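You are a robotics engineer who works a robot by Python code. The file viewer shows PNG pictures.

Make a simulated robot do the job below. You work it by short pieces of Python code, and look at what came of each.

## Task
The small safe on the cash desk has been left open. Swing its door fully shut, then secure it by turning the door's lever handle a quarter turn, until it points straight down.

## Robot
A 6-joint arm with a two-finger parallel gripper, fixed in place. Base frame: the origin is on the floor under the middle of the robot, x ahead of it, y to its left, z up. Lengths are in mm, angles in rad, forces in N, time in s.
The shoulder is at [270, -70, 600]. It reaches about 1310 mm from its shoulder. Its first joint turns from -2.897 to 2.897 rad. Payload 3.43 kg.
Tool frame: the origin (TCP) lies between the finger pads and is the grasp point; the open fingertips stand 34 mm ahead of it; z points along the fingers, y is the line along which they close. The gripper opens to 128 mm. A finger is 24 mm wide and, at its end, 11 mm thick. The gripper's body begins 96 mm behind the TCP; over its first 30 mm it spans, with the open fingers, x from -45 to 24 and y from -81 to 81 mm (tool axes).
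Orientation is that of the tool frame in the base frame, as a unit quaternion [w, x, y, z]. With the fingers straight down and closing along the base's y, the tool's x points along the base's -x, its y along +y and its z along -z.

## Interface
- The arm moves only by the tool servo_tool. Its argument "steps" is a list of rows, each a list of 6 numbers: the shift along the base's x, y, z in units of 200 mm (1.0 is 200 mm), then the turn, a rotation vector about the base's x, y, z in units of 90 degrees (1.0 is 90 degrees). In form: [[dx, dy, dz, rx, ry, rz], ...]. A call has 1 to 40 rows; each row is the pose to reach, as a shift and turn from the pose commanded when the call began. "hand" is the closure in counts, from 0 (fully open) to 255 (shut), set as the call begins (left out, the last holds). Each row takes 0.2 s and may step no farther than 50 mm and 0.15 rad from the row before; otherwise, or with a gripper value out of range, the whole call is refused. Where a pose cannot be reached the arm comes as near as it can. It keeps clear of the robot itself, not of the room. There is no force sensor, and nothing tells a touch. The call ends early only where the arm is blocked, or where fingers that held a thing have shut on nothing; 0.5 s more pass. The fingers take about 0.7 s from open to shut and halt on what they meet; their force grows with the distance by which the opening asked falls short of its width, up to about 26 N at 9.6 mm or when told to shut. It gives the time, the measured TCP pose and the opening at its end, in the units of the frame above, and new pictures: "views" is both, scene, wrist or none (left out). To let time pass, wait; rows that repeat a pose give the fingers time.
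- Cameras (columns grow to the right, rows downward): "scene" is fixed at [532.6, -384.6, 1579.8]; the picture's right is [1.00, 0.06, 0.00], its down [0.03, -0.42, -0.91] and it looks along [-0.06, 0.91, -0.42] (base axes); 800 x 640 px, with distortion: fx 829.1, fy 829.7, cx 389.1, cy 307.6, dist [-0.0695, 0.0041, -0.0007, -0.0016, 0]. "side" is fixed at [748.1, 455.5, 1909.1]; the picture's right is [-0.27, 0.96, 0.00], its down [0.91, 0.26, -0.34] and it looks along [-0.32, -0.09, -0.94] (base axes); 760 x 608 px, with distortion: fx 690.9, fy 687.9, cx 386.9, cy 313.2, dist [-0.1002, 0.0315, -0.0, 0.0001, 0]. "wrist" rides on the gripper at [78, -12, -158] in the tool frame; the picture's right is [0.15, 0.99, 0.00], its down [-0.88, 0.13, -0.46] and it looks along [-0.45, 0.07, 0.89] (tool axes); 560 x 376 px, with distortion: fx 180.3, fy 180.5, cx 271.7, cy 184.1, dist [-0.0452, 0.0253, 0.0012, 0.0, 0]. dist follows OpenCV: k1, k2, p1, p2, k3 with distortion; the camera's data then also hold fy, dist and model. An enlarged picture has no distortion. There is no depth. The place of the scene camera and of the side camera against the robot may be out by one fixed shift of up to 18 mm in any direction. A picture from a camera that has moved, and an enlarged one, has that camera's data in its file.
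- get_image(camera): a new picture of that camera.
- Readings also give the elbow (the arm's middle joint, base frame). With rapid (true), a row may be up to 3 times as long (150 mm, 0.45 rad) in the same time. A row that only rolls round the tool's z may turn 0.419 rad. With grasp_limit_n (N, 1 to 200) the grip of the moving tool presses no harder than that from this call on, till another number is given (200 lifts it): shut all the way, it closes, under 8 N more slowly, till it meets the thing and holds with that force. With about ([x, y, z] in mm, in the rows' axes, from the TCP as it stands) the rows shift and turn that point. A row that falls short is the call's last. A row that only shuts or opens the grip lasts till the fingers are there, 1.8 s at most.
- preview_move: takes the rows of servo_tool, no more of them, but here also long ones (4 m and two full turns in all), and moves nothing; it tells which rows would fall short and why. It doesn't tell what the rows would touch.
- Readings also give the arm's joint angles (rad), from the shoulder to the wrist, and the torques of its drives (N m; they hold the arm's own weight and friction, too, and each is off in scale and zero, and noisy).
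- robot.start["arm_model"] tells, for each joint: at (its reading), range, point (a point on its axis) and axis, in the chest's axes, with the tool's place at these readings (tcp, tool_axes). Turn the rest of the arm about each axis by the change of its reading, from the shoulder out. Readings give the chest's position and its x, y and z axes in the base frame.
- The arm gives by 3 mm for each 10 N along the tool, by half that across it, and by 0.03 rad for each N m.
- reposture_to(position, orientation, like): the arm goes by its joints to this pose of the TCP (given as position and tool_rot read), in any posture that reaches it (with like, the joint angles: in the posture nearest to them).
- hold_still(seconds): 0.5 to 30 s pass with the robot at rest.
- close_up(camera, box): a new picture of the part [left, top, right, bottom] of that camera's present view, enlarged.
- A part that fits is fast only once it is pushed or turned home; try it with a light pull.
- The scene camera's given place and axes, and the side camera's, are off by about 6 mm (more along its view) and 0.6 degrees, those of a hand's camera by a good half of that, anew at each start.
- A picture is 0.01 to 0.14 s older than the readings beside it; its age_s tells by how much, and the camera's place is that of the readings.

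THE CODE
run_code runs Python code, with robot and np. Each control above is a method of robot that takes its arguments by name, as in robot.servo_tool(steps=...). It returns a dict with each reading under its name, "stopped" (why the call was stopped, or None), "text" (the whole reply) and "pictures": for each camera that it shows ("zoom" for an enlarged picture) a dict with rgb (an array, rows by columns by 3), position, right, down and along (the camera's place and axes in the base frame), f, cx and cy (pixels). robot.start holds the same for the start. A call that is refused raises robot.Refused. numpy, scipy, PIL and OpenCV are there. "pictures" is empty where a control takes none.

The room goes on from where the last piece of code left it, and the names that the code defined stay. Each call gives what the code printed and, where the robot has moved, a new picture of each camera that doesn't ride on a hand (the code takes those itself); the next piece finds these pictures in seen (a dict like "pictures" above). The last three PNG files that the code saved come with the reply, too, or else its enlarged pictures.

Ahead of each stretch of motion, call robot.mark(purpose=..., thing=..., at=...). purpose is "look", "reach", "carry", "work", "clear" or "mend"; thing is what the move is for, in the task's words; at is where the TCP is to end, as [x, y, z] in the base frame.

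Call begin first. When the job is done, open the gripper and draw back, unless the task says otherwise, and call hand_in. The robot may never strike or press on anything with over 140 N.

Request:
begin()

```text
The code runs in /workdir/runs/start0.
clock: 0.0
position: [660.3, -12.8, 926.3]
tool_rot: [-0.001, 0.0, 1.0, 0.0]
grip_width: 128.0
joint angles: [-0.145, -0.246, 0.0, 1.881, 0.0, 1.506, 0.145]
joint torques: [-0.96, -9.66, 1.49, -16.49, -0.03, -0.24, 0.13]
elbow: [174.6, -82.3, 1166.2]
chest position: [270.6, -0.4, 597.4]
chest axes: [[1.0, 0.0, -0.0013], [0.0, 1.0, 0.0006], [0.0013, -0.0006, 1.0]]
at 0 s; pictures: scene, side
```

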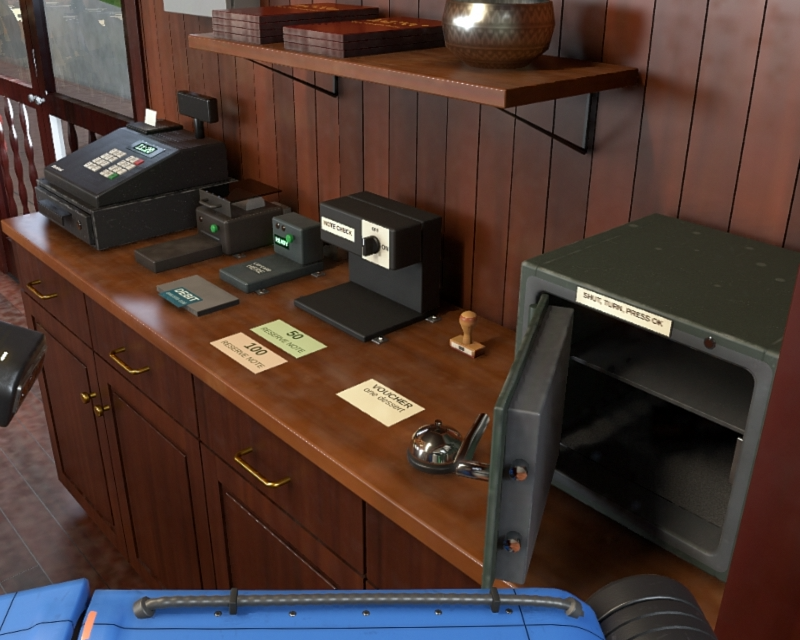

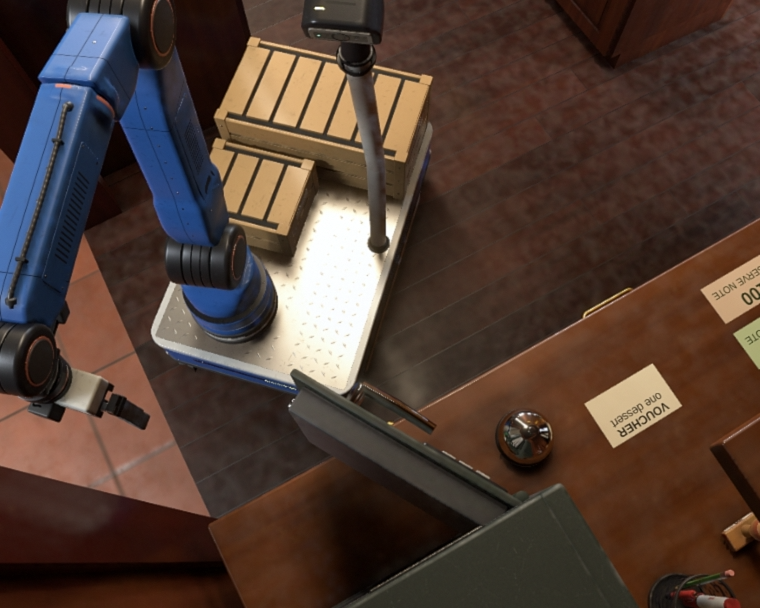

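```python
from PIL import Image
import cv2, json
s=robot.start
for k,v in s.items():
    if k not in('pictures','text'): print(k,v)
for c,p in s['pictures'].items():
    print(c,{k:v for k,v in p.items() if k!='rgb'})
z1=robot.close_up(camera='scene',box=[400,200,800,620])
z2=robot.close_up(camera='side',box=[260,340,600,608])
w=robot.get_image(camera='wrist')
print(z1['text']);print(w['text'])
Image.fromarray(z1['pictures']['zoom']['rgb']).save('a.png')
Image.fromarray(z2['pictures']['zoom']['rgb']).save('b.png')
Image.fromarray(w['pictures']['wrist']['rgb']).save('c.png')
```

```text
stopped None
clock 0.0
position [660.3, -12.8, 926.3]
tool_rot [-0.001, 0.0, 1.0, 0.0]
grip_width 128.0
joint angles [-0.145, -0.246, 0.0, 1.881, 0.0, 1.506, 0.145]
joint torques [-0.96, -9.66, 1.49, -16.49, -0.03, -0.24, 0.13]
elbow [174.6, -82.3, 1166.2]
chest position [270.6, -0.4, 597.4]
chest axes [[1.0, 0.0, -0.0013], [0.0, 1.0, 0.0006], [0.0013, -0.0006, 1.0]]
arm_model {'at': [-0.14573, -0.24627, 0.0, 1.88129, -0.00017, 1.50622, 0.14556], 'range': [[-2.86234, 2.86234], [-1.46608, 2.05949], [0.0, 0.0], [0.03491, 2.56563], [-2.86234, 2.86234], [-2.00713, 2.00713], [-3.00197, 3.00197]], 'point': [[-0.6, -69.7, -163.4], [-0.8, -69.6, 1.6], [-42.4, -75.6, 168.1], [-96.5, -83.2, 567.6], [60.4, -60.2, 602.5], [387.8, -12.1, 581.6], [387.9, -12.2, 511.6]], 'axis': [[0.0013, -0.0006, -1.0], [-0.1452, 0.9894, -0.0008], [0.0, 0.0, 0.0], [-0.1452, 0.9894, -0.0008], [0.9874, 0.1448, -0.0631], [-0.1452, 0.9894, -0.0009], [0.0016, -0.0007, -1.0]], 'slides': [False, False, False, False, False, False, False], 'tcp': [388.2, -12.3, 330.6], 'tool_axes': [[-1.0, -0.0002, -0.0016], [-0.0002, 1.0, -0.0007], [0.0016, -0.0007, -1.0]]}
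scene {'position': array([ 532.6, -384.6, 1579.8]), 'right': array([0.998 , 0.0632, 0.    ]), 'down': array([ 0.0265, -0.4189, -0.9076]), 'along': array([-0.0574,  0.9058, -0.4198]), 'f': 829.1, 'cx': 389.1, 'cy': 307.6, 'fy': 829.7, 'dist': array([-0.0695,  0.0041, -0.0007, -0.0016,  0.    ]), 'model': 'radial', 'age_s': 0.039}
wrist {'position': array([ 583.5,  -26.1, 1085.9]), 'right': array([-1.470e-01,  9.891e-01,  4.000e-04]), 'down': array([0.8808, 0.1306, 0.455 ]), 'along': array([ 0.45  ,  0.0672, -0.8905]), 'f': 180.3, 'cx': 271.7, 'cy': 184.1, 'fy': 180.5, 'dist': array([-0.0452,  0.0253,  0.0012,  0.    ,  0.    ]), 'model': 'radial', 'age_s': 0.039}
side {'position': array([ 748.1,  455.5, 1909.1]), 'right': array([-0.2729,  0.962 ,  0.    ]), 'down': array([ 0.9064,  0.2571, -0.335 ]), 'along': array([-0.3223, -0.0914, -0.9422]), 'f': 690.9, 'cx': 386.9, 'cy': 313.2, 'fy': 687.9, 'dist': array([-1.002e-01,  3.150e-02, -0.000e+00,  1.000e-04,  0.000e+00]), 'model': 'radial', 'age_s': 0.037}
1.48 times; it has an f, cx and cy of its own
taken
at 0 s; pictures: a.png, b.png, c.png
```

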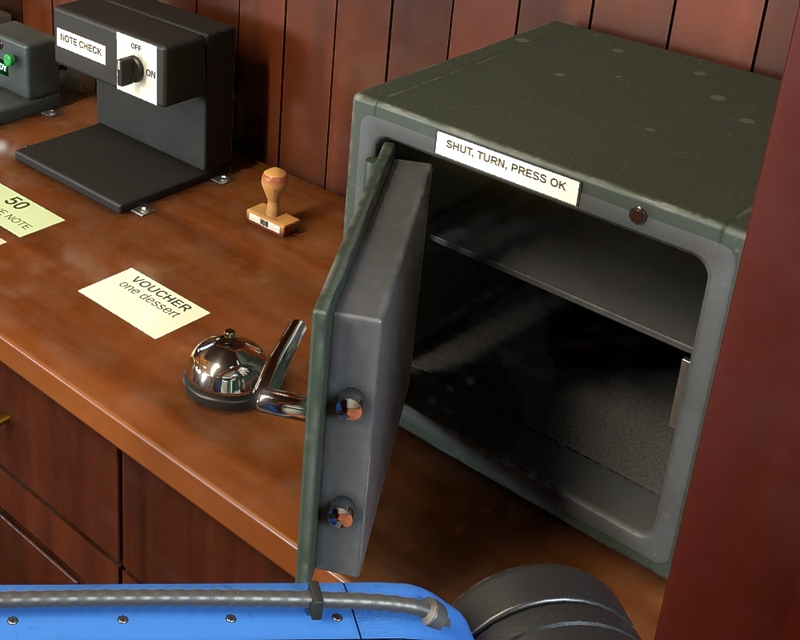

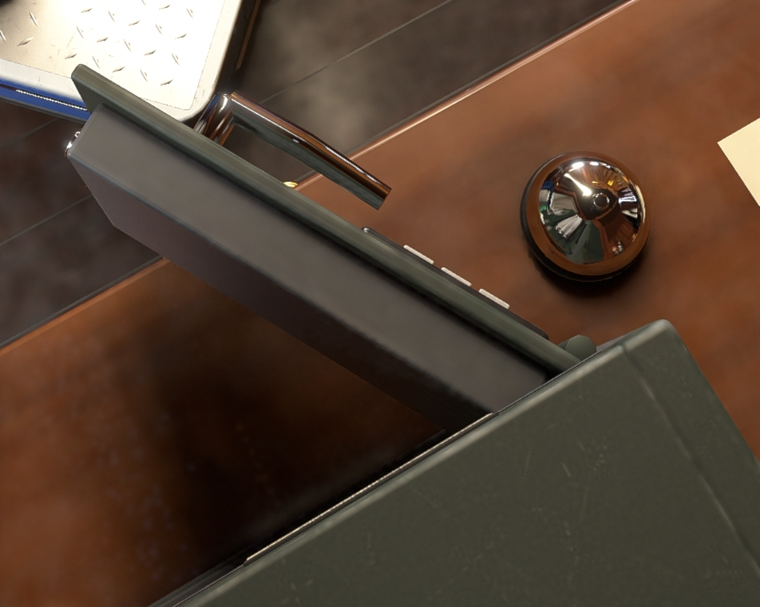

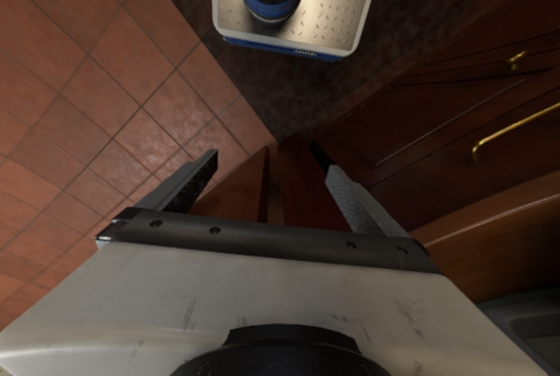

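```python
def zoom(cam,box,fn):
    z=robot.close_up(camera=cam,box=box)['pictures']['zoom']
    Image.fromarray(z['rgb']).save(fn); return z
def ray(p,u,v):
    fx=p['f']; fy=p.get('fy',fx)
    if p.get('dist') is not None:
        K=np.array([[fx,0,p['cx']],[0,fy,p['cy']],[0,0,1.]])
        x,y=cv2.undistortPointsIter(np.array([[[u,v]]],float),K,np.array(p['dist'],float),None,None,(3,100,1e-9))[0,0]
    else: x=(u-p['cx'])/fx; y=(v-p['cy'])/fy
    d=np.array(p['along'])+x*np.array(p['right'])+y*np.array(p['down'])
    return np.array(p['position'],float),d/np.linalg.norm(d)
def tri(*rs):
    A=sum(np.eye(3)-np.outer(d,d) for o,d in rs); b=sum((np.eye(3)-np.outer(d,d))@o for o,d in rs)
    X=np.linalg.solve(A,b)
    return X,[round(float(np.linalg.norm(np.cross(X-o,d))),1) for o,d in rs]
def proj(p,X):
    d=np.array(X,float)-p['position']; z=d@p['along']; x=d@p['right']/z; y=d@p['down']/z
    if p.get('dist') is not None:
        k1,k2,p1,p2,k3=p['dist']; r2=x*x+y*y; g=1+k1*r2+k2*r2*r2+k3*r2**3
        x,y=x*g+2*p1*x*y+p2*(r2+2*x*x), y*g+p1*(r2+2*y*y)+2*p2*x*y
    return np.array([p['cx']+p['f']*x,p['cy']+p.get('fy',p['f'])*y])
def onz(r,z):
    o,d=r; return o+d*(z-o[2])/d[2]
Z1=z1['pictures']['zoom'];Z2=z2['pictures']['zoom']
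print({k:v for k,v in Z1.items() if k!='rgb'})
A=zoom('scene',[430,380,580,500],'a.png')
B=zoom('side',[280,350,450,486],'b.png')
C=zoom('scene',[480,240,630,360],'c.png')
```

```text
{'position': array([ 532.6, -384.6, 1579.8]), 'right': array([0.998 , 0.0632, 0.    ]), 'down': array([ 0.0265, -0.4189, -0.9076]), 'along': array([-0.0574,  0.9058, -0.4198]), 'f': 1229.1, 'cx': 156.8, 'cy': 162.4, 'age_s': 0.039}
at 0 s; pictures: a.png, b.png, c.png
```

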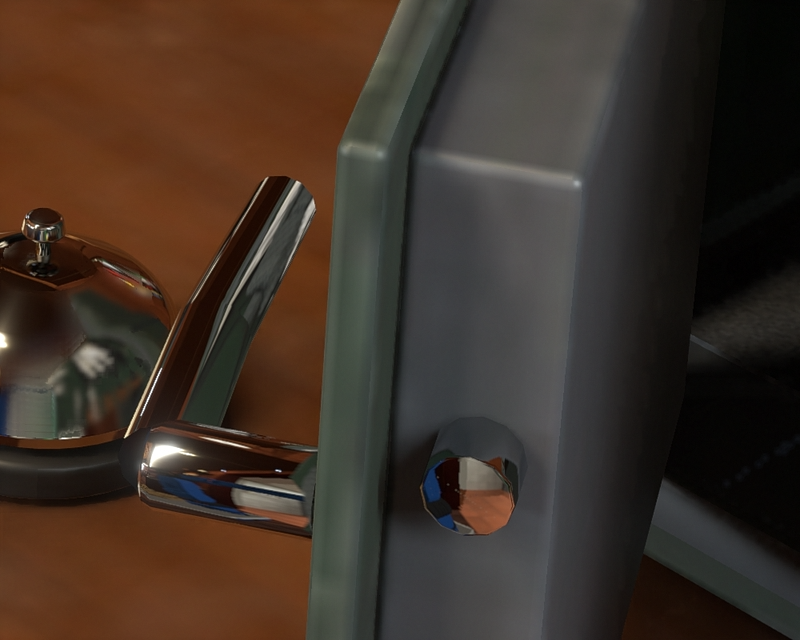

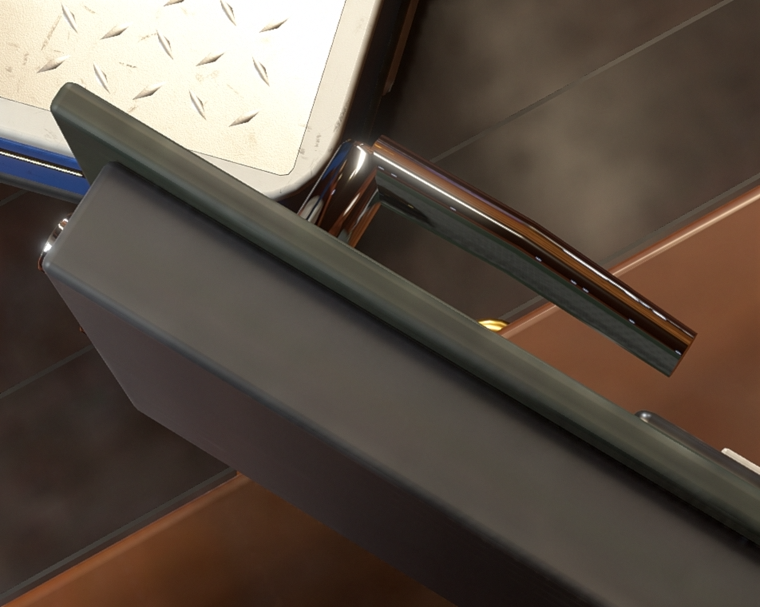

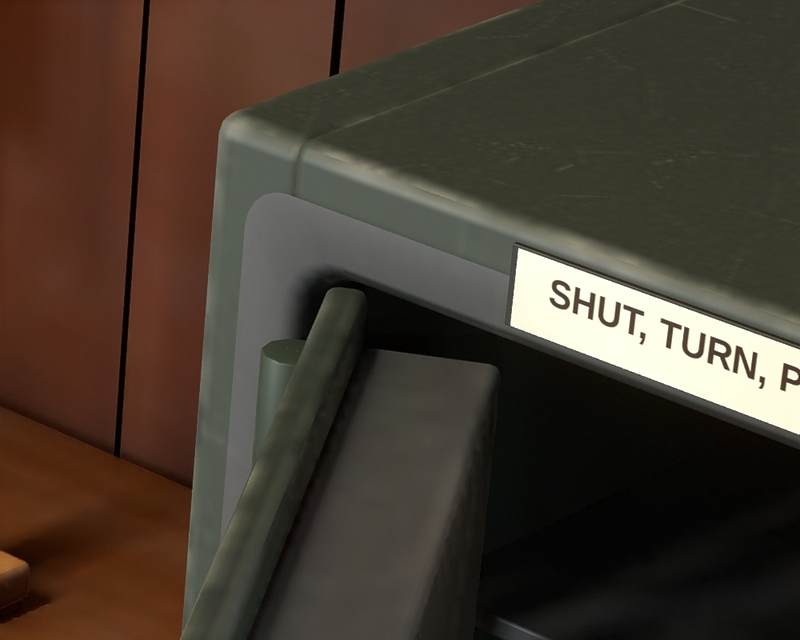

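```python
D=zoom('side',[460,440,610,560],'a.png')
E=zoom('scene',[620,300,800,600],'b.png')
F=zoom('side',[0,340,420,608],'c.png')
S=s['pictures']['scene'];T=s['pictures']['side']
P={}
P['plate top free']=tri(ray(A,362,146),ray(B,64,94))
P['box inner top free']=tri(ray(A,578,181),ray(B,47,262))
P['box outer top free']=tri(ray(A,414,152),ray(B,108,165))
P['lever tip']=tri(ray(A,289,200),ray(B,684,355))
P['lever elbow']=tri(ray(A,160,462),ray(B,360,165))
P['safe top corner']=tri(ray(C,232,122),ray(Z2,665,323))
P['bell top']=tri(ray(A,43,216),ray(Z2,601,200))
P['voucher1']=tri(ray(S,337,394),ray(T,653,363))
P['voucher2']=tri(ray(S,388,427),ray(T,585,404))
P['voucher3']=tri(ray(S,425,408),ray(T,613,447))
P['voucher4']=tri(ray(S,373,378),ray(T,682,404))
P['hinge']=tri(ray(C,286,350),ray(Z2,580,349))
for k,v in P.items(): print(k,v[0].round(1),v[1])
```

```text
plate top free [ 590.8  300.3 1160.8] [3.5, 3.5]
box inner top free [ 631.2  307.7 1150.2] [3.5, 3.5]
box outer top free [ 602.5  315.  1150.7] [2.7, 2.7]
lever tip [ 590.1  470.4 1041.7] [3.8, 3.8]
lever elbow [ 560.8  365.9 1042.5] [2.2, 2.2]
safe top corner [ 638.2  607.3 1189.6] [4.0, 4.0]
bell top [535.5 604.6 949.5] [3.3, 3.3]
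voucher1 [369.7 775.7 886.3] [4.6, 4.6]
voucher2 [460.2 684.8 884.5] [3.2, 3.2]
voucher3 [514.9 736.7 888.5] [3.7, 3.7]
voucher4 [423.6 828.7 888.3] [5.3, 5.3]
hinge [ 653.2  579.7 1141.6] [2.8, 2.8]
at 0 s; pictures: a.png, b.png, c.png
```

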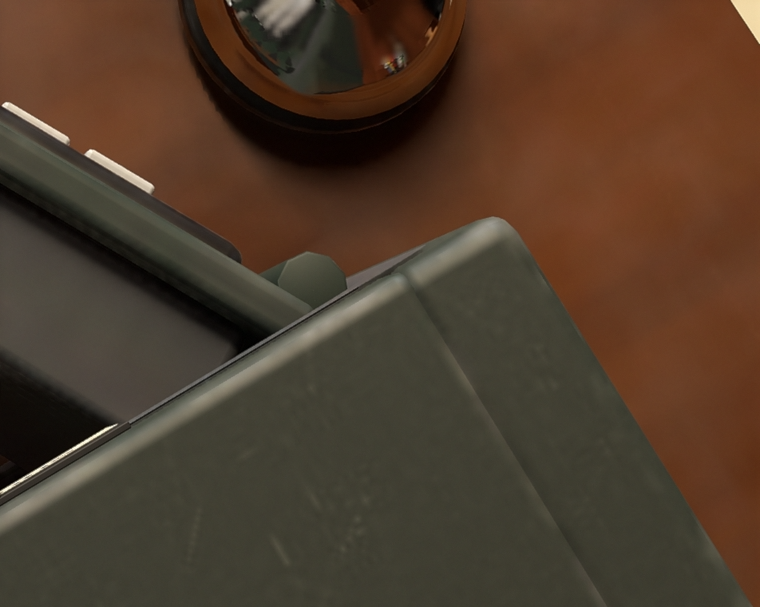

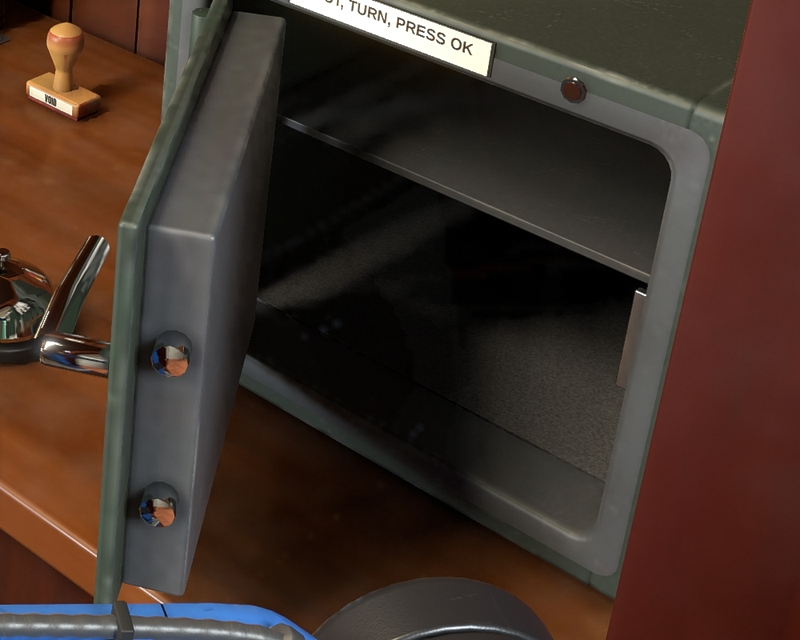

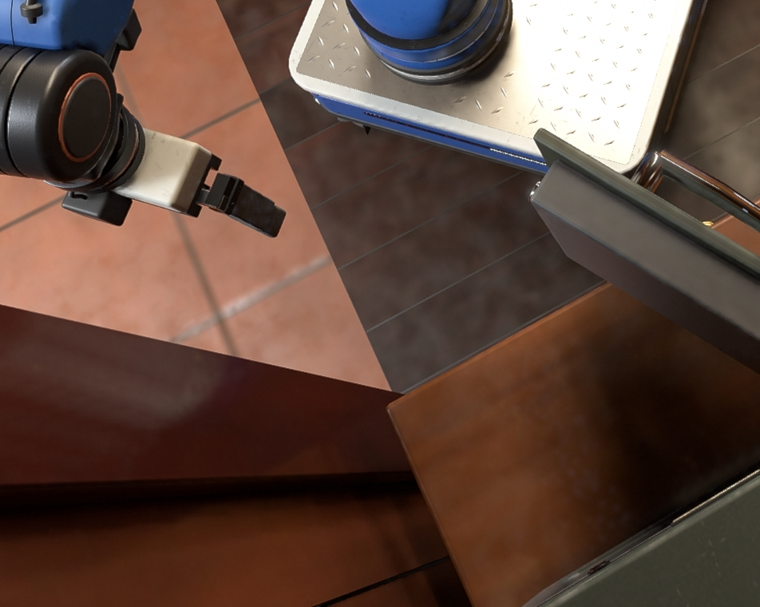

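```python
np.set_printoptions(suppress=True,precision=1)
print('hinge',tri(ray(C,286,350),ray(D,312,282)))
print('safe front top edge side',[onz(ray(Z2,*q),1189.6) for q in [(665,323),(500,416),(340,512),(190,604)]])
print('safe front top edge scene',[onz(ray(Z1,*q),1189.6) for q in [(356,95),(600,181),(742,233)]])
print('desk edge side',[onz(ray(T,*q),886) for q in [(209,523),(330,459),(500,365),(758,220),(240,606)]])
print('desk edge scene',[onz(ray(S,*q),886) for q in [(2,222),(200,362),(480,562)]])
print('post floor',[onz(ray(F,*q),0) for q in [(400,394),(412,470)]])
for q in [(0,305),(200,350),(400,394),(0,486),(410,470)]:
    o,d=ray(F,*q); print('post side az',q,np.degrees(np.arctan2(d[1],d[0])))
for q in [(800,258),(715,635)]:
    o,d=ray(S,*q); print('post scene az',q,np.degrees(np.arctan2(d[1],d[0])))
print('door top edge',[onz(ray(Z2,*q),1160.8) for q in [(80,68),(330,215),(580,362)]])
print('door top edge',[onz(ray(Z1,*q),1160.8) for q in [(319,310),(388,143)]])
print('tcp in side',proj(F,s['position']))
tcp=np.array(s['position'])
for dy in(-75,-64,64,75):
  for dx in(-12,12): print(dx,dy,proj(F,tcp+[dx,dy,-34]))
print('mast',onz(ray(T,378,243),370),tri(ray(S,6,356),ray(T,320,8)))
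G=zoom('side',[20,340,170,460],'a.png')
Hh=zoom('side',[130,0,480,400],'b.png')
```

```text
hinge (array([ 653. ,  580. , 1141.5]), [3.0, 3.0])
safe front top edge side [array([ 634.3,  608.1, 1189.6]), array([ 695.5,  543.6, 1189.6]), array([ 754.9,  484.1, 1189.6]), array([ 809.3,  430.7, 1189.6])]
safe front top edge scene [array([ 641.1,  605.6, 1189.6]), array([ 805.2,  445.5, 1189.6]), array([ 879.3,  369.3, 1189.6])]
desk edge side [array([777.4, 197.9, 886. ]), array([640.5, 338.1, 886. ]), array([432.3, 546.4, 886. ]), array([ 62.8, 918.2, 886. ]), array([871.8, 278.1, 886. ])]
desk edge scene [array([-604.5, 1579. ,  886. ]), array([121.8, 865.1, 886. ]), array([593.3, 391.2, 886. ])]
post floor [array([787. , -12.8,   0. ]), array([884.5,  43.2,   0. ])]
post side az (0, 305) -85.68070375212949
post side az (200, 350) -85.50047883395796
post side az (400, 394) -85.25282023439999
post side az (0, 486) -71.91219662421894
post side az (410, 470) -71.70906190873482
post scene az (800, 258) 65.16680599737538
post scene az (715, 635) 64.96318911008126
door top edge [array([ 586.2,  301.7, 1160.8]), array([ 623.7,  444.6, 1160.8]), array([ 658.8,  578.5, 1160.8])]
door top edge [array([ 594. ,  299.9, 1160.8]), array([ 666.8,  570.5, 1160.8])]
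tcp in side [189.9 186.5]
-12 -75 [131.7 158.5]
12 -75 [119.8 184.7]
-12 -64 [143.3 161.9]
12 -64 [131.5 188.1]
-12 64 [280.4 201.7]
12 64 [269.5 228.5]
-12 75 [292.3 205.2]
12 75 [281.5 232. ]
mast [ 50.8 235.  370. ] (array([ 167.5,  205.5, 1253.7]), [3.3, 3.3])
at 0 s; pictures: a.png, b.png
```

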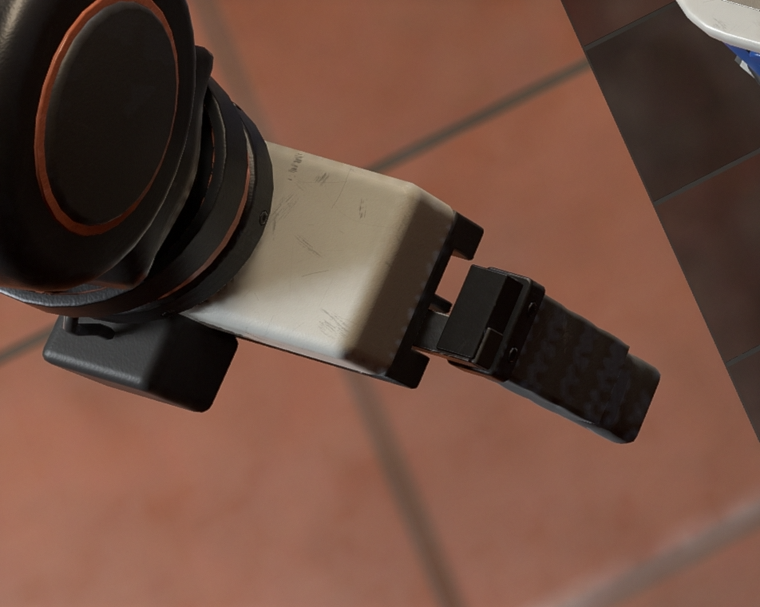

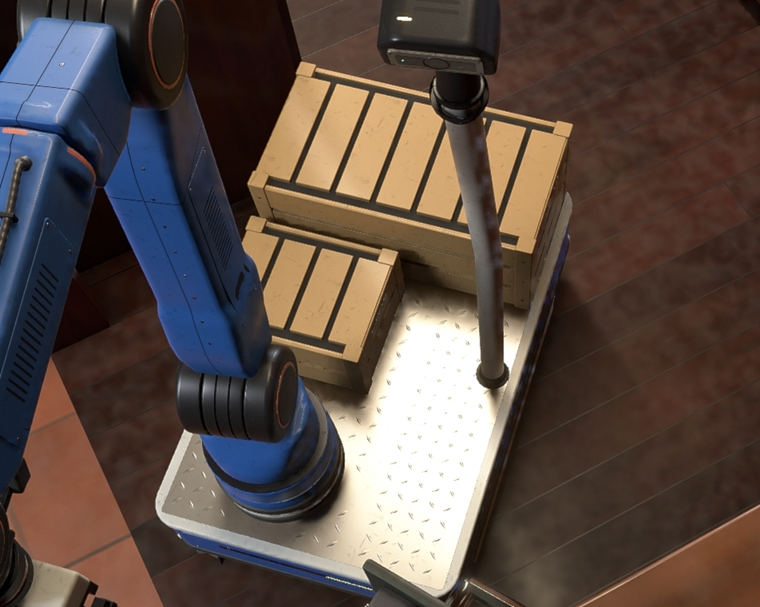

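```python
from scipy.spatial.transform import Rotation as Ro, Slerp
from scipy.optimize import least_squares
np.set_printoptions(suppress=True,precision=2,linewidth=160)
M=s['arm_model'];CP=np.array(s['chest position']);CA=np.array(s['chest axes']).T
def fk(q,full=False):
    R=np.eye(3);t=np.zeros(3);pts=[]
    for i in range(7):
        p=np.array(M['point'][i]);a=np.array(M['axis'][i])
        pts.append(CP+CA@(R@p+t))
        if i==2: continue
        Ri=Ro.from_rotvec(a/np.linalg.norm(a)*(q[i]-M['at'][i])).as_matrix()
        t=R@(p-Ri@p)+t;R=R@Ri
    X=CP+CA@(R@np.array(M['tcp'])+t);RR=CA@R@np.array(M['tool_axes']).T
    return (X,RR,pts) if full else (X,RR)
idx=[0,1,3,4,5,6]
def ik(X,R,q0):
    def f(x):
        q=np.zeros(7);q[idx]=x;p,r=fk(q)
        return np.r_[(p-X)/300,Ro.from_matrix(r@R.T).as_rotvec()]
    r=least_squares(f,np.array(q0)[idx]);q=np.zeros(7);q[idx]=r.x;return q
q0=np.array(s['joint angles']);print(fk(q0))
def Rz(a): return Ro.from_rotvec([0,0,a]).as_matrix()
HG=np.array([653,580,0.]);a_open=np.radians(-104.9);a_shut=np.radians(-45)
def frame(a):
    d=np.array([np.cos(a),np.sin(a),0]);n=np.array([d[1],-d[0],0]);return d,n
def gpose(a,turn,yaw,pitch,side,r=55,back=8):
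    d,n=frame(a);piv=HG+230.5*d+34*n+[0,0,1042]
    z=-n;x=side*d;y=np.cross(z,x);R=np.c_[x,y,z]
    R=Ro.from_rotvec(-d*pitch).as_matrix()@Rz(yaw)@R
    X=piv-r*d-back*R[:,2]
    Tn=Ro.from_rotvec(n*turn).as_matrix()
    return piv+Tn@(X-piv),Tn@R
print(gpose(a_shut,np.pi/2,0.2,0,1)); print(gpose(a_shut,0,0,0.3,1))
for z in (1040,1080,1120): print('box',z,onz(ray(G,205,410),z),onz(ray(G,45,360),z))
seq=[(a,0) for a in np.linspace(a_open,a_shut,13)]+[(a_shut,t) for t in np.linspace(0,np.pi/2,10)[1:]]
for yaw,pitch,side,seed in [(12,0,1,[-1.4,0,0,1.7,-1.5,1.5,0]),(12,0,1,[-1.4,0,0,1.7,1.5,-1.5,-2.8]),(15,0,-1,[-1.4,0,0,1.7,1.5,-1.5,0]),(15,30,1,[-1.4,0,0,1.7,-1.5,1.5,0])]:
    q=seed;print('opt',yaw,pitch,side)
    for i,(a,t) in enumerate(seq):
        X,R=gpose(a,t,np.radians(yaw),np.radians(pitch),side);q=ik(X,R,q)
        if i%3==0: pts=fk(q,True)[2];print(q,pts[3].round(),pts[5].round())
```

```text
(array([659.48, -13.11, 927.52]), array([[-1., -0.,  0.],
       [-0.,  1.,  0.],
       [-0.,  0., -1.]]))
(array([786.4 , 387.43, 988.59]), array([[ 0.14,  0.71,  0.69],
       [ 0.14, -0.71,  0.69],
       [ 0.98, -0.  , -0.2 ]]))
(array([ 747.65,  426.46, 1044.36]), array([[ 0.71, -0.21,  0.68],
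       [-0.71, -0.21,  0.68],
       [-0.  , -0.96, -0.3 ]]))
box 1040 [ 710.9     4.62 1040.  ] [ 710.27  -42.15 1040.  ]
box 1080 [ 712.61   25.37 1080.  ] [ 712.01  -19.25 1080.  ]
box 1120 [ 714.32   46.12 1120.  ] [ 713.75    3.65 1120.  ]
opt 12 0 1
[-1.48 -0.02  0.    1.95 -1.59  1.53  0.36] [ 273.  -38. 1172.] [ 316.  432. 1042.]
[-1.35 -0.15  0.    2.08 -1.73  1.16  0.39] [ 261. -110. 1172.] [ 366.  350. 1042.]
[-1.13 -0.22  0.    2.14 -1.99  0.74  0.54] [ 235. -145. 1167.] [ 435.  284. 1042.]
[-0.89 -0.21  0.    2.14 -2.71  0.38  1.17] [ 221. -130. 1168.] [ 519.  238. 1042.]
[-0.69 -0.13  0.    2.06 -3.86  0.47  2.24] [ 249.  -87. 1173.] [ 612.  215. 1042.]
[-0.69 -0.12  0.    2.06 -3.98  0.37  1.83] [ 249.  -87. 1173.] [ 612.  215. 1041.]
[-0.69 -0.12  0.    2.06 -3.98  0.26  1.32] [ 249.  -87. 1173.] [ 612.  214. 1041.]
[-0.69 -0.12  0.    2.06 -3.68  0.18  0.52] [ 249.  -87. 1173.] [ 613.  214. 1041.]
opt 12 0 1
[-1.48 -0.02  0.    1.95  1.56 -1.53 -2.78] [ 273.  -38. 1172.] [ 316.  432. 1042.]
[-1.35 -0.15  0.    2.08  1.41 -1.16 -2.75] [ 261. -110. 1172.] [ 366.  350. 1042.]
[-1.13 -0.22  0.    2.14  1.16 -0.74 -2.61] [ 235. -145. 1167.] [ 435.  284. 1042.]
[-0.89 -0.21  0.    2.14  0.43 -0.38 -1.97] [ 221. -130. 1168.] [ 519.  238. 1042.]
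[-0.69 -0.13  0.    2.06 -0.72 -0.47 -0.91] [ 249.  -87. 1173.] [ 612.  215. 1042.]
[-0.69 -0.12  0.    2.06 -0.84 -0.37 -1.31] [ 249.  -87. 1173.] [ 612.  215. 1041.]
[-0.69 -0.12  0.    2.06 -0.84 -0.26 -1.82] [ 249.  -87. 1173.] [ 612.  214. 1041.]
[-0.69 -0.12  0.    2.06 -0.54 -0.18 -2.63] [ 249.  -87. 1173.] [ 613.  214. 1041.]
opt 15 0 -1
[-1.48 -0.05  0.    1.98  1.54 -1.48  0.36] [ 272.  -51. 1173.] [ 316.  419. 1042.]
[-1.33 -0.17  0.    2.1   1.38 -1.1   0.4 ] [ 257. -122. 1171.] [ 369.  337. 1042.]
[-1.11 -0.24  0.    2.16  1.09 -0.67  0.58] [ 229. -151. 1166.] [ 442.  272. 1042.]
[-0.86 -0.22  0.    2.14  0.2  -0.36  1.38] [ 218. -130. 1168.] [ 528.  228. 1042.]
[-0.67 -0.12  0.    2.05 -0.85 -0.52  2.35] [ 252.  -84. 1173.] [ 624.  208. 1042.]
[-0.67 -0.12  0.    2.04 -1.04 -0.4   2.02] [ 251.  -85. 1173.] [ 622.  209. 1048.]
[-0.68 -0.12  0.    2.03 -1.15 -0.26  1.62] [ 250.  -86. 1173.] [ 619.  212. 1052.]
[-0.69 -0.12  0.    2.03 -0.89 -0.12  0.86] [ 249.  -87. 1173.] [ 615.  216. 1054.]
opt 15 30 1
[-1.41 -0.08  0.    1.76 -1.08  1.34  0.14] [ 269.  -73. 1173.] [ 348.  410. 1167.]
[-1.26 -0.19  0.    1.85 -1.03  0.99 -0.08] [ 251. -128. 1170.] [ 403.  337. 1167.]
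[-1.04 -0.22  0.    1.89 -0.78  0.61 -0.5 ] [ 228. -143. 1167.] [ 474.  281. 1167.]
[-0.83 -0.19  0.    1.86 -0.01  0.41 -1.41] [ 227. -117. 1170.] [ 557.  245. 1167.]
[-0.67 -0.09  0.    1.76  0.72  0.56 -2.27] [ 265.  -74. 1173.] [ 647.  231. 1167.]
[-0.81 -0.09  0.    1.79 -0.08  0.46 -1.93] [ 263.  -77. 1173.] [ 602.  277. 1156.]
[-0.91 -0.08  0.    1.86 -0.93  0.51 -1.54] [ 268.  -72. 1173.] [ 566.  312. 1115.]
[-0.96 -0.06  0.    1.96 -1.57  0.67 -1.36] [ 277.  -60. 1173.] [ 550.  328. 1054.]
at 0 s; pictures: none, as the robot has not moved
```

```python
print('mast head',[onz(ray(Hh,*q),1225) for q in [(380,66),(495,74)]])
def boxd(Pn,o,ax,lo,hi):
    L=(Pn-o)@np.array(ax).T
    return np.linalg.norm(np.maximum(0,np.maximum(np.array(lo)-L,L-np.array(hi))),axis=1)
ez=np.array([0,0,1.])
def body(q,op):
    X,R,pts=fk(q,True);L=[]
    for sg in(-1,1):
        for z in np.linspace(-96,28,9):
            for x in(-6,6): L.append((x,sg*(op/2+6),z,6 if z>-20 else 12))
    for x in(-30,9):
        for y in(-70,-35,0,35,70):
            for z in(-111,-140,-170): L.append((x,y,z,17))
    L+=[(78,-12,-158,35),(-40,0,-165,30),(0,0,-200,50),(0,0,-251,80)]
    L=np.array(L);Pn=X+L[:,:3]@R.T;r=L[:,3]
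    fa=np.linspace(pts[4],pts[5],8)
    return np.r_[Pn,fa],np.r_[r,[58]*8]
def clear(q,op,a):
    Pn,r=body(q,op);d,n=frame(a);u,m=frame(a_shut)
    o={}
    o['door']=boxd(Pn,HG,[d,n,ez],[0,-60,905],[290,-7,1165])
    o['lever']=boxd(Pn,HG,[d,n,ez],[120,0,1033],[240,43,1051])
    o['safe']=boxd(Pn,HG,[u,m,ez],[-35,-350,886],[335,-5,1192])
    o['desk']=boxd(Pn,HG,[u,m,ez],[-2000,-350,0],[360,182,888])
    o['post']=boxd(Pn,np.array([773,131,0]),[u,m,ez],[0,-600,0],[200,0,2500])
    o['bell']=boxd(Pn,np.array([535,605,0]),np.eye(3),[-45,-45,886],[45,45,952])
    o['mast']=boxd(Pn,np.zeros(3),np.eye(3),[100,180,1190],[195,285,1265])
    return {k:int((v-r).min()) for k,v in o.items()}
YAW=np.radians(10);PIT=np.radians(29)
Xp,Rp=gpose(a_open,0,YAW,PIT,1,r=60,back=85)
qp=ik(Xp,Rp,[-1.4,0,0,1.7,-1.1,1.4,0]);print(Xp,qp,fk(qp,True)[2][5])
N=22
def sm(t): return t*t*(3-2*t)
path=[]
for i in range(1,N+1):
    t=sm(i/N);q=q0+(qp-q0)*t+np.sin(np.pi*t)*np.array([0,-0.17,0,0.13,0,0,0])
    X,R=fk(q);X=X+(1-t)*(np.array(s['position'])-fk(q0)[0]);path.append((X,R));print(X.round(),clear(q,128 if i<5 else 50,a_open))
q=qp
for i,(a,t) in enumerate(seq):
    X,R=gpose(a,t,YAW,PIT,1,r=60,back=15);q=ik(X,R,q)
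    if i%3==0: print(q,clear(q,16,a))
def q2R(q): return Ro.from_quat([q[1],q[2],q[3],q[0]]).as_matrix()
def rows(path,X0,R0):
    return [[float(v) for v in np.r_[(X-X0)/200,Ro.from_matrix(R@R0.T).as_rotvec()/(np.pi/2)]] for X,R in path]
Xc=np.array(s['position']);Rc=q2R(s['tool_rot'])
rw=rows(path,Xc,Rc)
pp=[(Xc,Rc)]+path
print(max(np.linalg.norm(a[0]-b[0]) for a,b in zip(pp,pp[1:])),max(Ro.from_matrix(a[1]@b[1].T).magnitude() for a,b in zip(pp,pp[1:])))
print(robot.preview_move(steps=rw)['text'])
```

```text
mast head [array([ 191.44,  188.92, 1225.  ]), array([ 173.12,  283.84, 1225.  ])]
[ 501.76  428.54 1082.58] [-1.55 -0.04  0.    1.64 -1.07  1.59  0.14] [ 281.61  442.01 1202.4 ]
[659. -11. 927.] {'door': 208, 'lever': 277, 'safe': 336, 'desk': 174, 'post': 94, 'bell': 494, 'mast': 218}
[655.  -7. 927.] {'door': 200, 'lever': 270, 'safe': 333, 'desk': 174, 'post': 94, 'bell': 489, 'mast': 215}
[650.  -0. 929.] {'door': 190, 'lever': 258, 'safe': 330, 'desk': 176, 'post': 94, 'bell': 479, 'mast': 212}
[643.   8. 931.] {'door': 172, 'lever': 245, 'safe': 327, 'desk': 178, 'post': 91, 'bell': 466, 'mast': 208}
[635.  18. 935.] {'door': 154, 'lever': 227, 'safe': 323, 'desk': 201, 'post': 93, 'bell': 449, 'mast': 204}
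[626.  28. 939.] {'door': 136, 'lever': 205, 'safe': 319, 'desk': 201, 'post': 99, 'bell': 431, 'mast': 201}
[619.  40. 945.] {'door': 118, 'lever': 184, 'safe': 316, 'desk': 202, 'post': 111, 'bell': 414, 'mast': 199}
[613.  54. 952.] {'door': 100, 'lever': 165, 'safe': 313, 'desk': 200, 'post': 126, 'bell': 395, 'mast': 193}
[608.  70. 960.] {'door': 82, 'lever': 148, 'safe': 310, 'desk': 194, 'post': 135, 'bell': 377, 'mast': 186}
[606.  90. 971.] {'door': 65, 'lever': 133, 'safe': 306, 'desk': 186, 'post': 132, 'bell': 357, 'mast': 175}
[604. 114. 982.] {'door': 53, 'lever': 116, 'safe': 301, 'desk': 174, 'post': 135, 'bell': 336, 'mast': 164}
[603. 143. 995.] {'door': 48, 'lever': 96, 'safe': 295, 'desk': 161, 'post': 129, 'bell': 313, 'mast': 150}
[ 600.  177. 1009.] {'door': 33, 'lever': 76, 'safe': 284, 'desk': 148, 'post': 132, 'bell': 288, 'mast': 134}
[ 595.  215. 1022.] {'door': 29, 'lever': 58, 'safe': 273, 'desk': 137, 'post': 148, 'bell': 261, 'mast': 117}
[ 587.  254. 1035.] {'door': 6, 'lever': 53, 'safe': 257, 'desk': 131, 'post': 175, 'bell': 234, 'mast': 100}
[ 575.  294. 1047.] {'door': 0, 'lever': 33, 'safe': 235, 'desk': 129, 'post': 209, 'bell': 209, 'mast': 84}
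[ 560.  331. 1058.] {'door': -6, 'lever': 10, 'safe': 217, 'desk': 132, 'post': 246, 'bell': 190, 'mast': 67}
[ 544.  364. 1067.] {'door': 10, 'lever': 1, 'safe': 203, 'desk': 136, 'post': 282, 'bell': 177, 'mast': 52}
[ 528.  391. 1073.] {'door': 32, 'lever': 15, 'safe': 194, 'desk': 141, 'post': 314, 'bell': 172, 'mast': 40}
[ 514.  411. 1078.] {'door': 51, 'lever': 32, 'safe': 188, 'desk': 145, 'post': 339, 'bell': 158, 'mast': 31}
[ 505.  424. 1082.] {'door': 63, 'lever': 41, 'safe': 185, 'desk': 148, 'post': 355, 'bell': 149, 'mast': 25}
[ 502.  429. 1083.] {'door': 68, 'lever': 44, 'safe': 184, 'desk': 149, 'post': 361, 'bell': 146, 'mast': 23}
[-1.43 -0.04  0.    1.71 -1.08  1.45  0.14] {'door': 16, 'lever': -6, 'safe': 147, 'desk': 129, 'post': 322, 'bell': 122, 'mast': 51}
[-1.3  -0.15  0.    1.82 -1.06  1.11 -0.05] {'door': 16, 'lever': -6, 'safe': 125, 'desk': 129, 'post': 283, 'bell': 153, 'mast': 81}
[-1.11 -0.21  0.    1.87 -0.91  0.74 -0.37] {'door': 16, 'lever': -6, 'safe': 94, 'desk': 129, 'post': 214, 'bell': 176, 'mast': 120}
[-0.9  -0.19  0.    1.86 -0.37  0.44 -1.05] {'door': 16, 'lever': -6, 'safe': 57, 'desk': 129, 'post': 142, 'bell': 193, 'mast': 156}
[-0.73 -0.12  0.    1.79  0.52  0.47 -2.07] {'door': 16, 'lever': -6, 'safe': 14, 'desk': 129, 'post': 89, 'bell': 209, 'mast': 180}
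[-0.86 -0.11  0.    1.83 -0.39  0.41 -1.63] {'door': 16, 'lever': -6, 'safe': 14, 'desk': 98, 'post': 139, 'bell': 205, 'mast': 162}
[-0.94 -0.1   0.    1.92 -1.21  0.51 -1.27] {'door': 16, 'lever': 16, 'safe': 14, 'desk': 79, 'post': 167, 'bell': 147, 'mast': 149}
[-0.97 -0.07  0.    2.03 -1.78  0.69 -1.16] {'door': 16, 'lever': 32, 'safe': 14, 'desk': 56, 'post': 146, 'bell': 134, 'mast': 148}
42.901241633197216 0.11861021533974805
every row is in reach
at 0 s; pictures: scene, side
```

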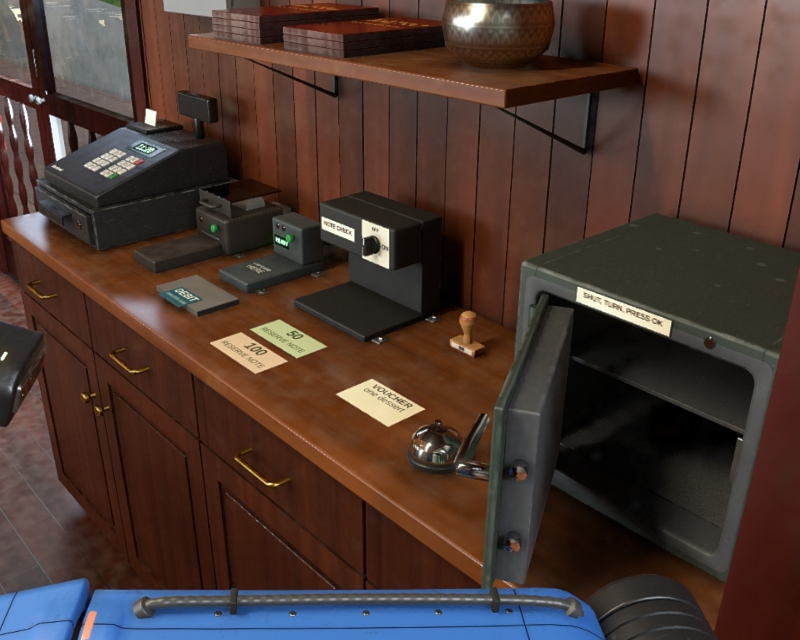

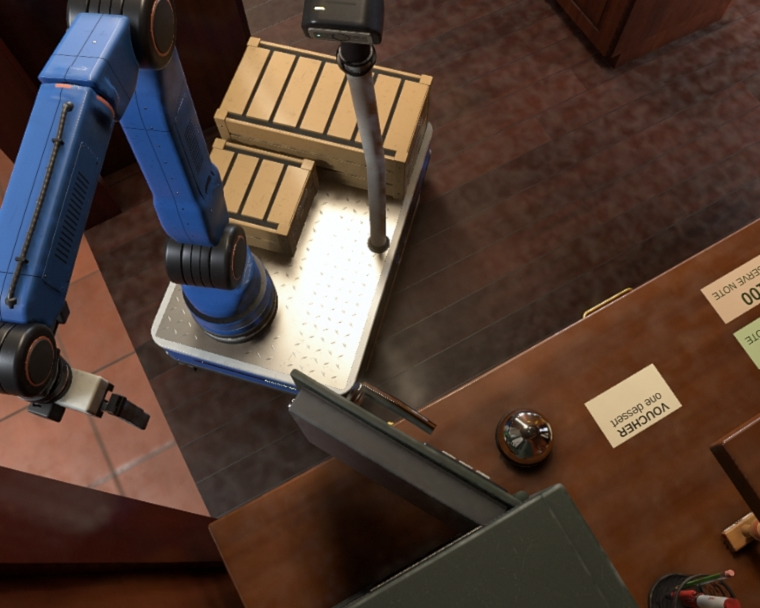

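```python
def bez(Ps,t):
    Ps=[np.array(p,float) for p in Ps]
    while len(Ps)>1: Ps=[a+(b-a)*t for a,b in zip(Ps,Ps[1:])]
    return Ps[0]
def trap(t,a=0.25):
    v=1/(1-a)
    return v*t*t/(2*a) if t<a else (1-v*(1-t)**2/(2*a) if t>1-a else v*(t-a/2))
N=19;sl=Slerp([0,1],Ro.from_matrix([Rc,Rp]));path=[];q=q0
for i in range(1,N+1):
    t=trap(i/N,0.2);X=bez([Xc,[545,90,970],[455,300,1070],Xp],t);R=sl(t).as_matrix();path.append((X,R))
    q=ik(X,R,q);print(X.round(),q,clear(q,128 if i<5 else 50,a_open))
def chk(path,X0,R0):
    pp=[(X0,R0)]+path
    print(max(np.linalg.norm(a[0]-b[0]) for a,b in zip(pp,pp[1:])),max(Ro.from_matrix(a[1]@b[1].T).magnitude() for a,b in zip(pp,pp[1:])))
    print(robot.preview_move(steps=rows(path,X0,R0))['text'])
chk(path,Xc,Rc)
```

```text
[657. -10. 927.] [-0.16 -0.25  0.    1.88 -0.01  1.5   0.15] {'door': 206, 'lever': 275, 'safe': 335, 'desk': 173, 'post': 94, 'bell': 492, 'mast': 217}
[648.  -2. 931.] [-0.2  -0.27  0.    1.89 -0.03  1.5   0.16] {'door': 194, 'lever': 263, 'safe': 334, 'desk': 175, 'post': 99, 'bell': 482, 'mast': 211}
[634.  13. 937.] [-0.27 -0.3   0.    1.91 -0.08  1.49  0.18] {'door': 171, 'lever': 242, 'safe': 335, 'desk': 178, 'post': 106, 'bell': 464, 'mast': 205}
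[614.  35. 947.] [-0.39 -0.34  0.    1.92 -0.14  1.49  0.23] {'door': 142, 'lever': 210, 'safe': 337, 'desk': 180, 'post': 122, 'bell': 435, 'mast': 202}
[594.  62. 959.] [-0.54 -0.37  0.    1.92 -0.22  1.5   0.29] {'door': 118, 'lever': 178, 'safe': 338, 'desk': 202, 'post': 145, 'bell': 404, 'mast': 195}
[575.  90. 971.] [-0.7  -0.38  0.    1.91 -0.3   1.52  0.36] {'door': 96, 'lever': 151, 'safe': 338, 'desk': 199, 'post': 173, 'bell': 375, 'mast': 182}
[557. 120. 984.] [-0.86 -0.38  0.    1.9  -0.38  1.56  0.42] {'door': 86, 'lever': 129, 'safe': 337, 'desk': 195, 'post': 186, 'bell': 346, 'mast': 162}
[541. 151. 997.] [-1.01 -0.36  0.    1.88 -0.46  1.6   0.47] {'door': 87, 'lever': 110, 'safe': 335, 'desk': 191, 'post': 197, 'bell': 318, 'mast': 139}
[ 527.  182. 1010.] [-1.14 -0.33  0.    1.85 -0.53  1.63  0.5 ] {'door': 86, 'lever': 102, 'safe': 332, 'desk': 185, 'post': 210, 'bell': 293, 'mast': 114}
[ 514.  214. 1022.] [-1.25 -0.3   0.    1.82 -0.61  1.67  0.51] {'door': 87, 'lever': 105, 'safe': 326, 'desk': 179, 'post': 226, 'bell': 270, 'mast': 92}
[ 504.  247. 1034.] [-1.34 -0.25  0.    1.78 -0.67  1.69  0.49] {'door': 78, 'lever': 100, 'safe': 318, 'desk': 173, 'post': 244, 'bell': 251, 'mast': 73}
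[ 497.  279. 1046.] [-1.41 -0.21  0.    1.75 -0.74  1.71  0.46] {'door': 57, 'lever': 78, 'safe': 308, 'desk': 168, 'post': 265, 'bell': 236, 'mast': 56}
[ 492.  310. 1056.] [-1.46 -0.17  0.    1.72 -0.81  1.71  0.41] {'door': 48, 'lever': 58, 'safe': 286, 'desk': 162, 'post': 285, 'bell': 223, 'mast': 43}
[ 489.  341. 1065.] [-1.5  -0.13  0.    1.69 -0.88  1.7   0.35] {'door': 56, 'lever': 35, 'safe': 263, 'desk': 157, 'post': 305, 'bell': 211, 'mast': 34}
[ 490.  371. 1073.] [-1.53 -0.1   0.    1.66 -0.94  1.68  0.29] {'door': 63, 'lever': 30, 'safe': 238, 'desk': 153, 'post': 324, 'bell': 189, 'mast': 27}
[ 493.  397. 1078.] [-1.54 -0.07  0.    1.65 -1.    1.65  0.22] {'door': 67, 'lever': 37, 'safe': 215, 'desk': 151, 'post': 342, 'bell': 169, 'mast': 23}
[ 497.  415. 1081.] [-1.55 -0.05  0.    1.64 -1.04  1.62  0.18] {'door': 68, 'lever': 42, 'safe': 198, 'desk': 150, 'post': 353, 'bell': 156, 'mast': 23}
[ 501.  425. 1082.] [-1.55 -0.04  0.    1.64 -1.06  1.6   0.15] {'door': 68, 'lever': 44, 'safe': 188, 'desk': 149, 'post': 359, 'bell': 149, 'mast': 23}
[ 502.  429. 1083.] [-1.55 -0.04  0.    1.64 -1.07  1.59  0.14] {'door': 68, 'lever': 44, 'safe': 184, 'desk': 149, 'post': 361, 'bell': 146, 'mast': 23}
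37.09191732447385 0.11302687070554794
every row is in reach
at 0 s; pictures: scene, side
```

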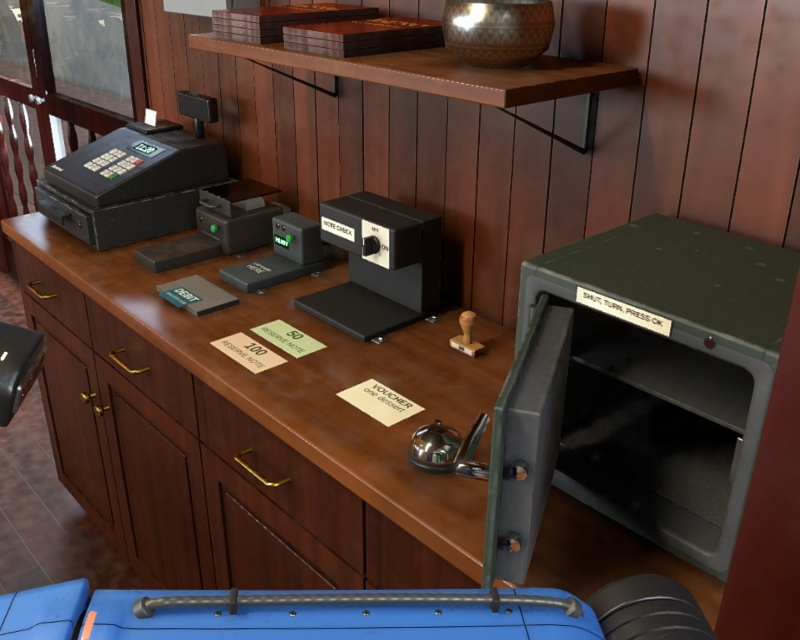

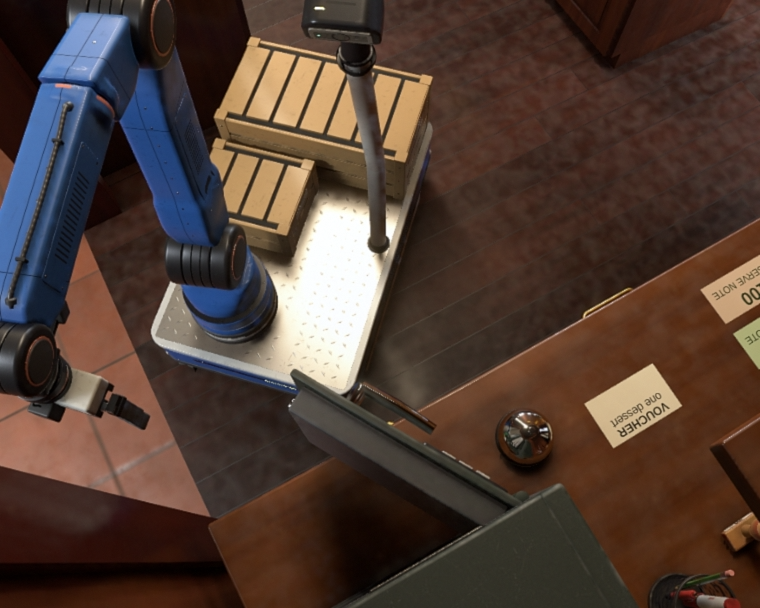

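```python
def go(path,**kw):
    global Xc,Rc,last
    last=robot.servo_tool(steps=rows(path,Xc,Rc),**kw)
    Xc,Rc=path[-1]
    print(last['text']);print('err',np.array(last['position'])-Xc,Ro.from_matrix(q2R(last['tool_rot'])@Rc.T).as_rotvec()*57.3)
    return last
robot.mark(purpose='reach',thing="the safe door's lever handle",at=[float(v) for v in Xp])
r1=go(path,hand=170,views='both')
W1=zoom('wrist',[130,60,430,260],'a.png')
A2=zoom('scene',[380,340,580,500],'b.png')
B2=zoom('side',[280,290,500,466],'c.png')
```

```text
clock: 4.8
position: [503.1, 426.4, 1083.1]
tool_rot: [0.369, -0.558, 0.654, -0.353]
grip_width: 42.6
joint angles: [-1.55, -0.042, 0.0, 1.641, -1.073, 1.588, 0.141]
joint torques: [-1.16, -20.12, 1.39, -16.15, -1.17, -0.21, 0.03]
elbow: [268.9, -52.0, 1170.6]
joints allow a turn about the tool's z of: [2.793, -3.142]
chest position: [270.5, 0.4, 598.8]
chest axes: [[1.0, 0.0, -0.0011], [0.0, 1.0, -0.0003], [0.0011, 0.0003, 1.0]]
err [ 1.34 -2.14  0.52] [0.27 0.05 0.1 ]
at 5 s; pictures: scene, side, a.png, b.png, c.png
```

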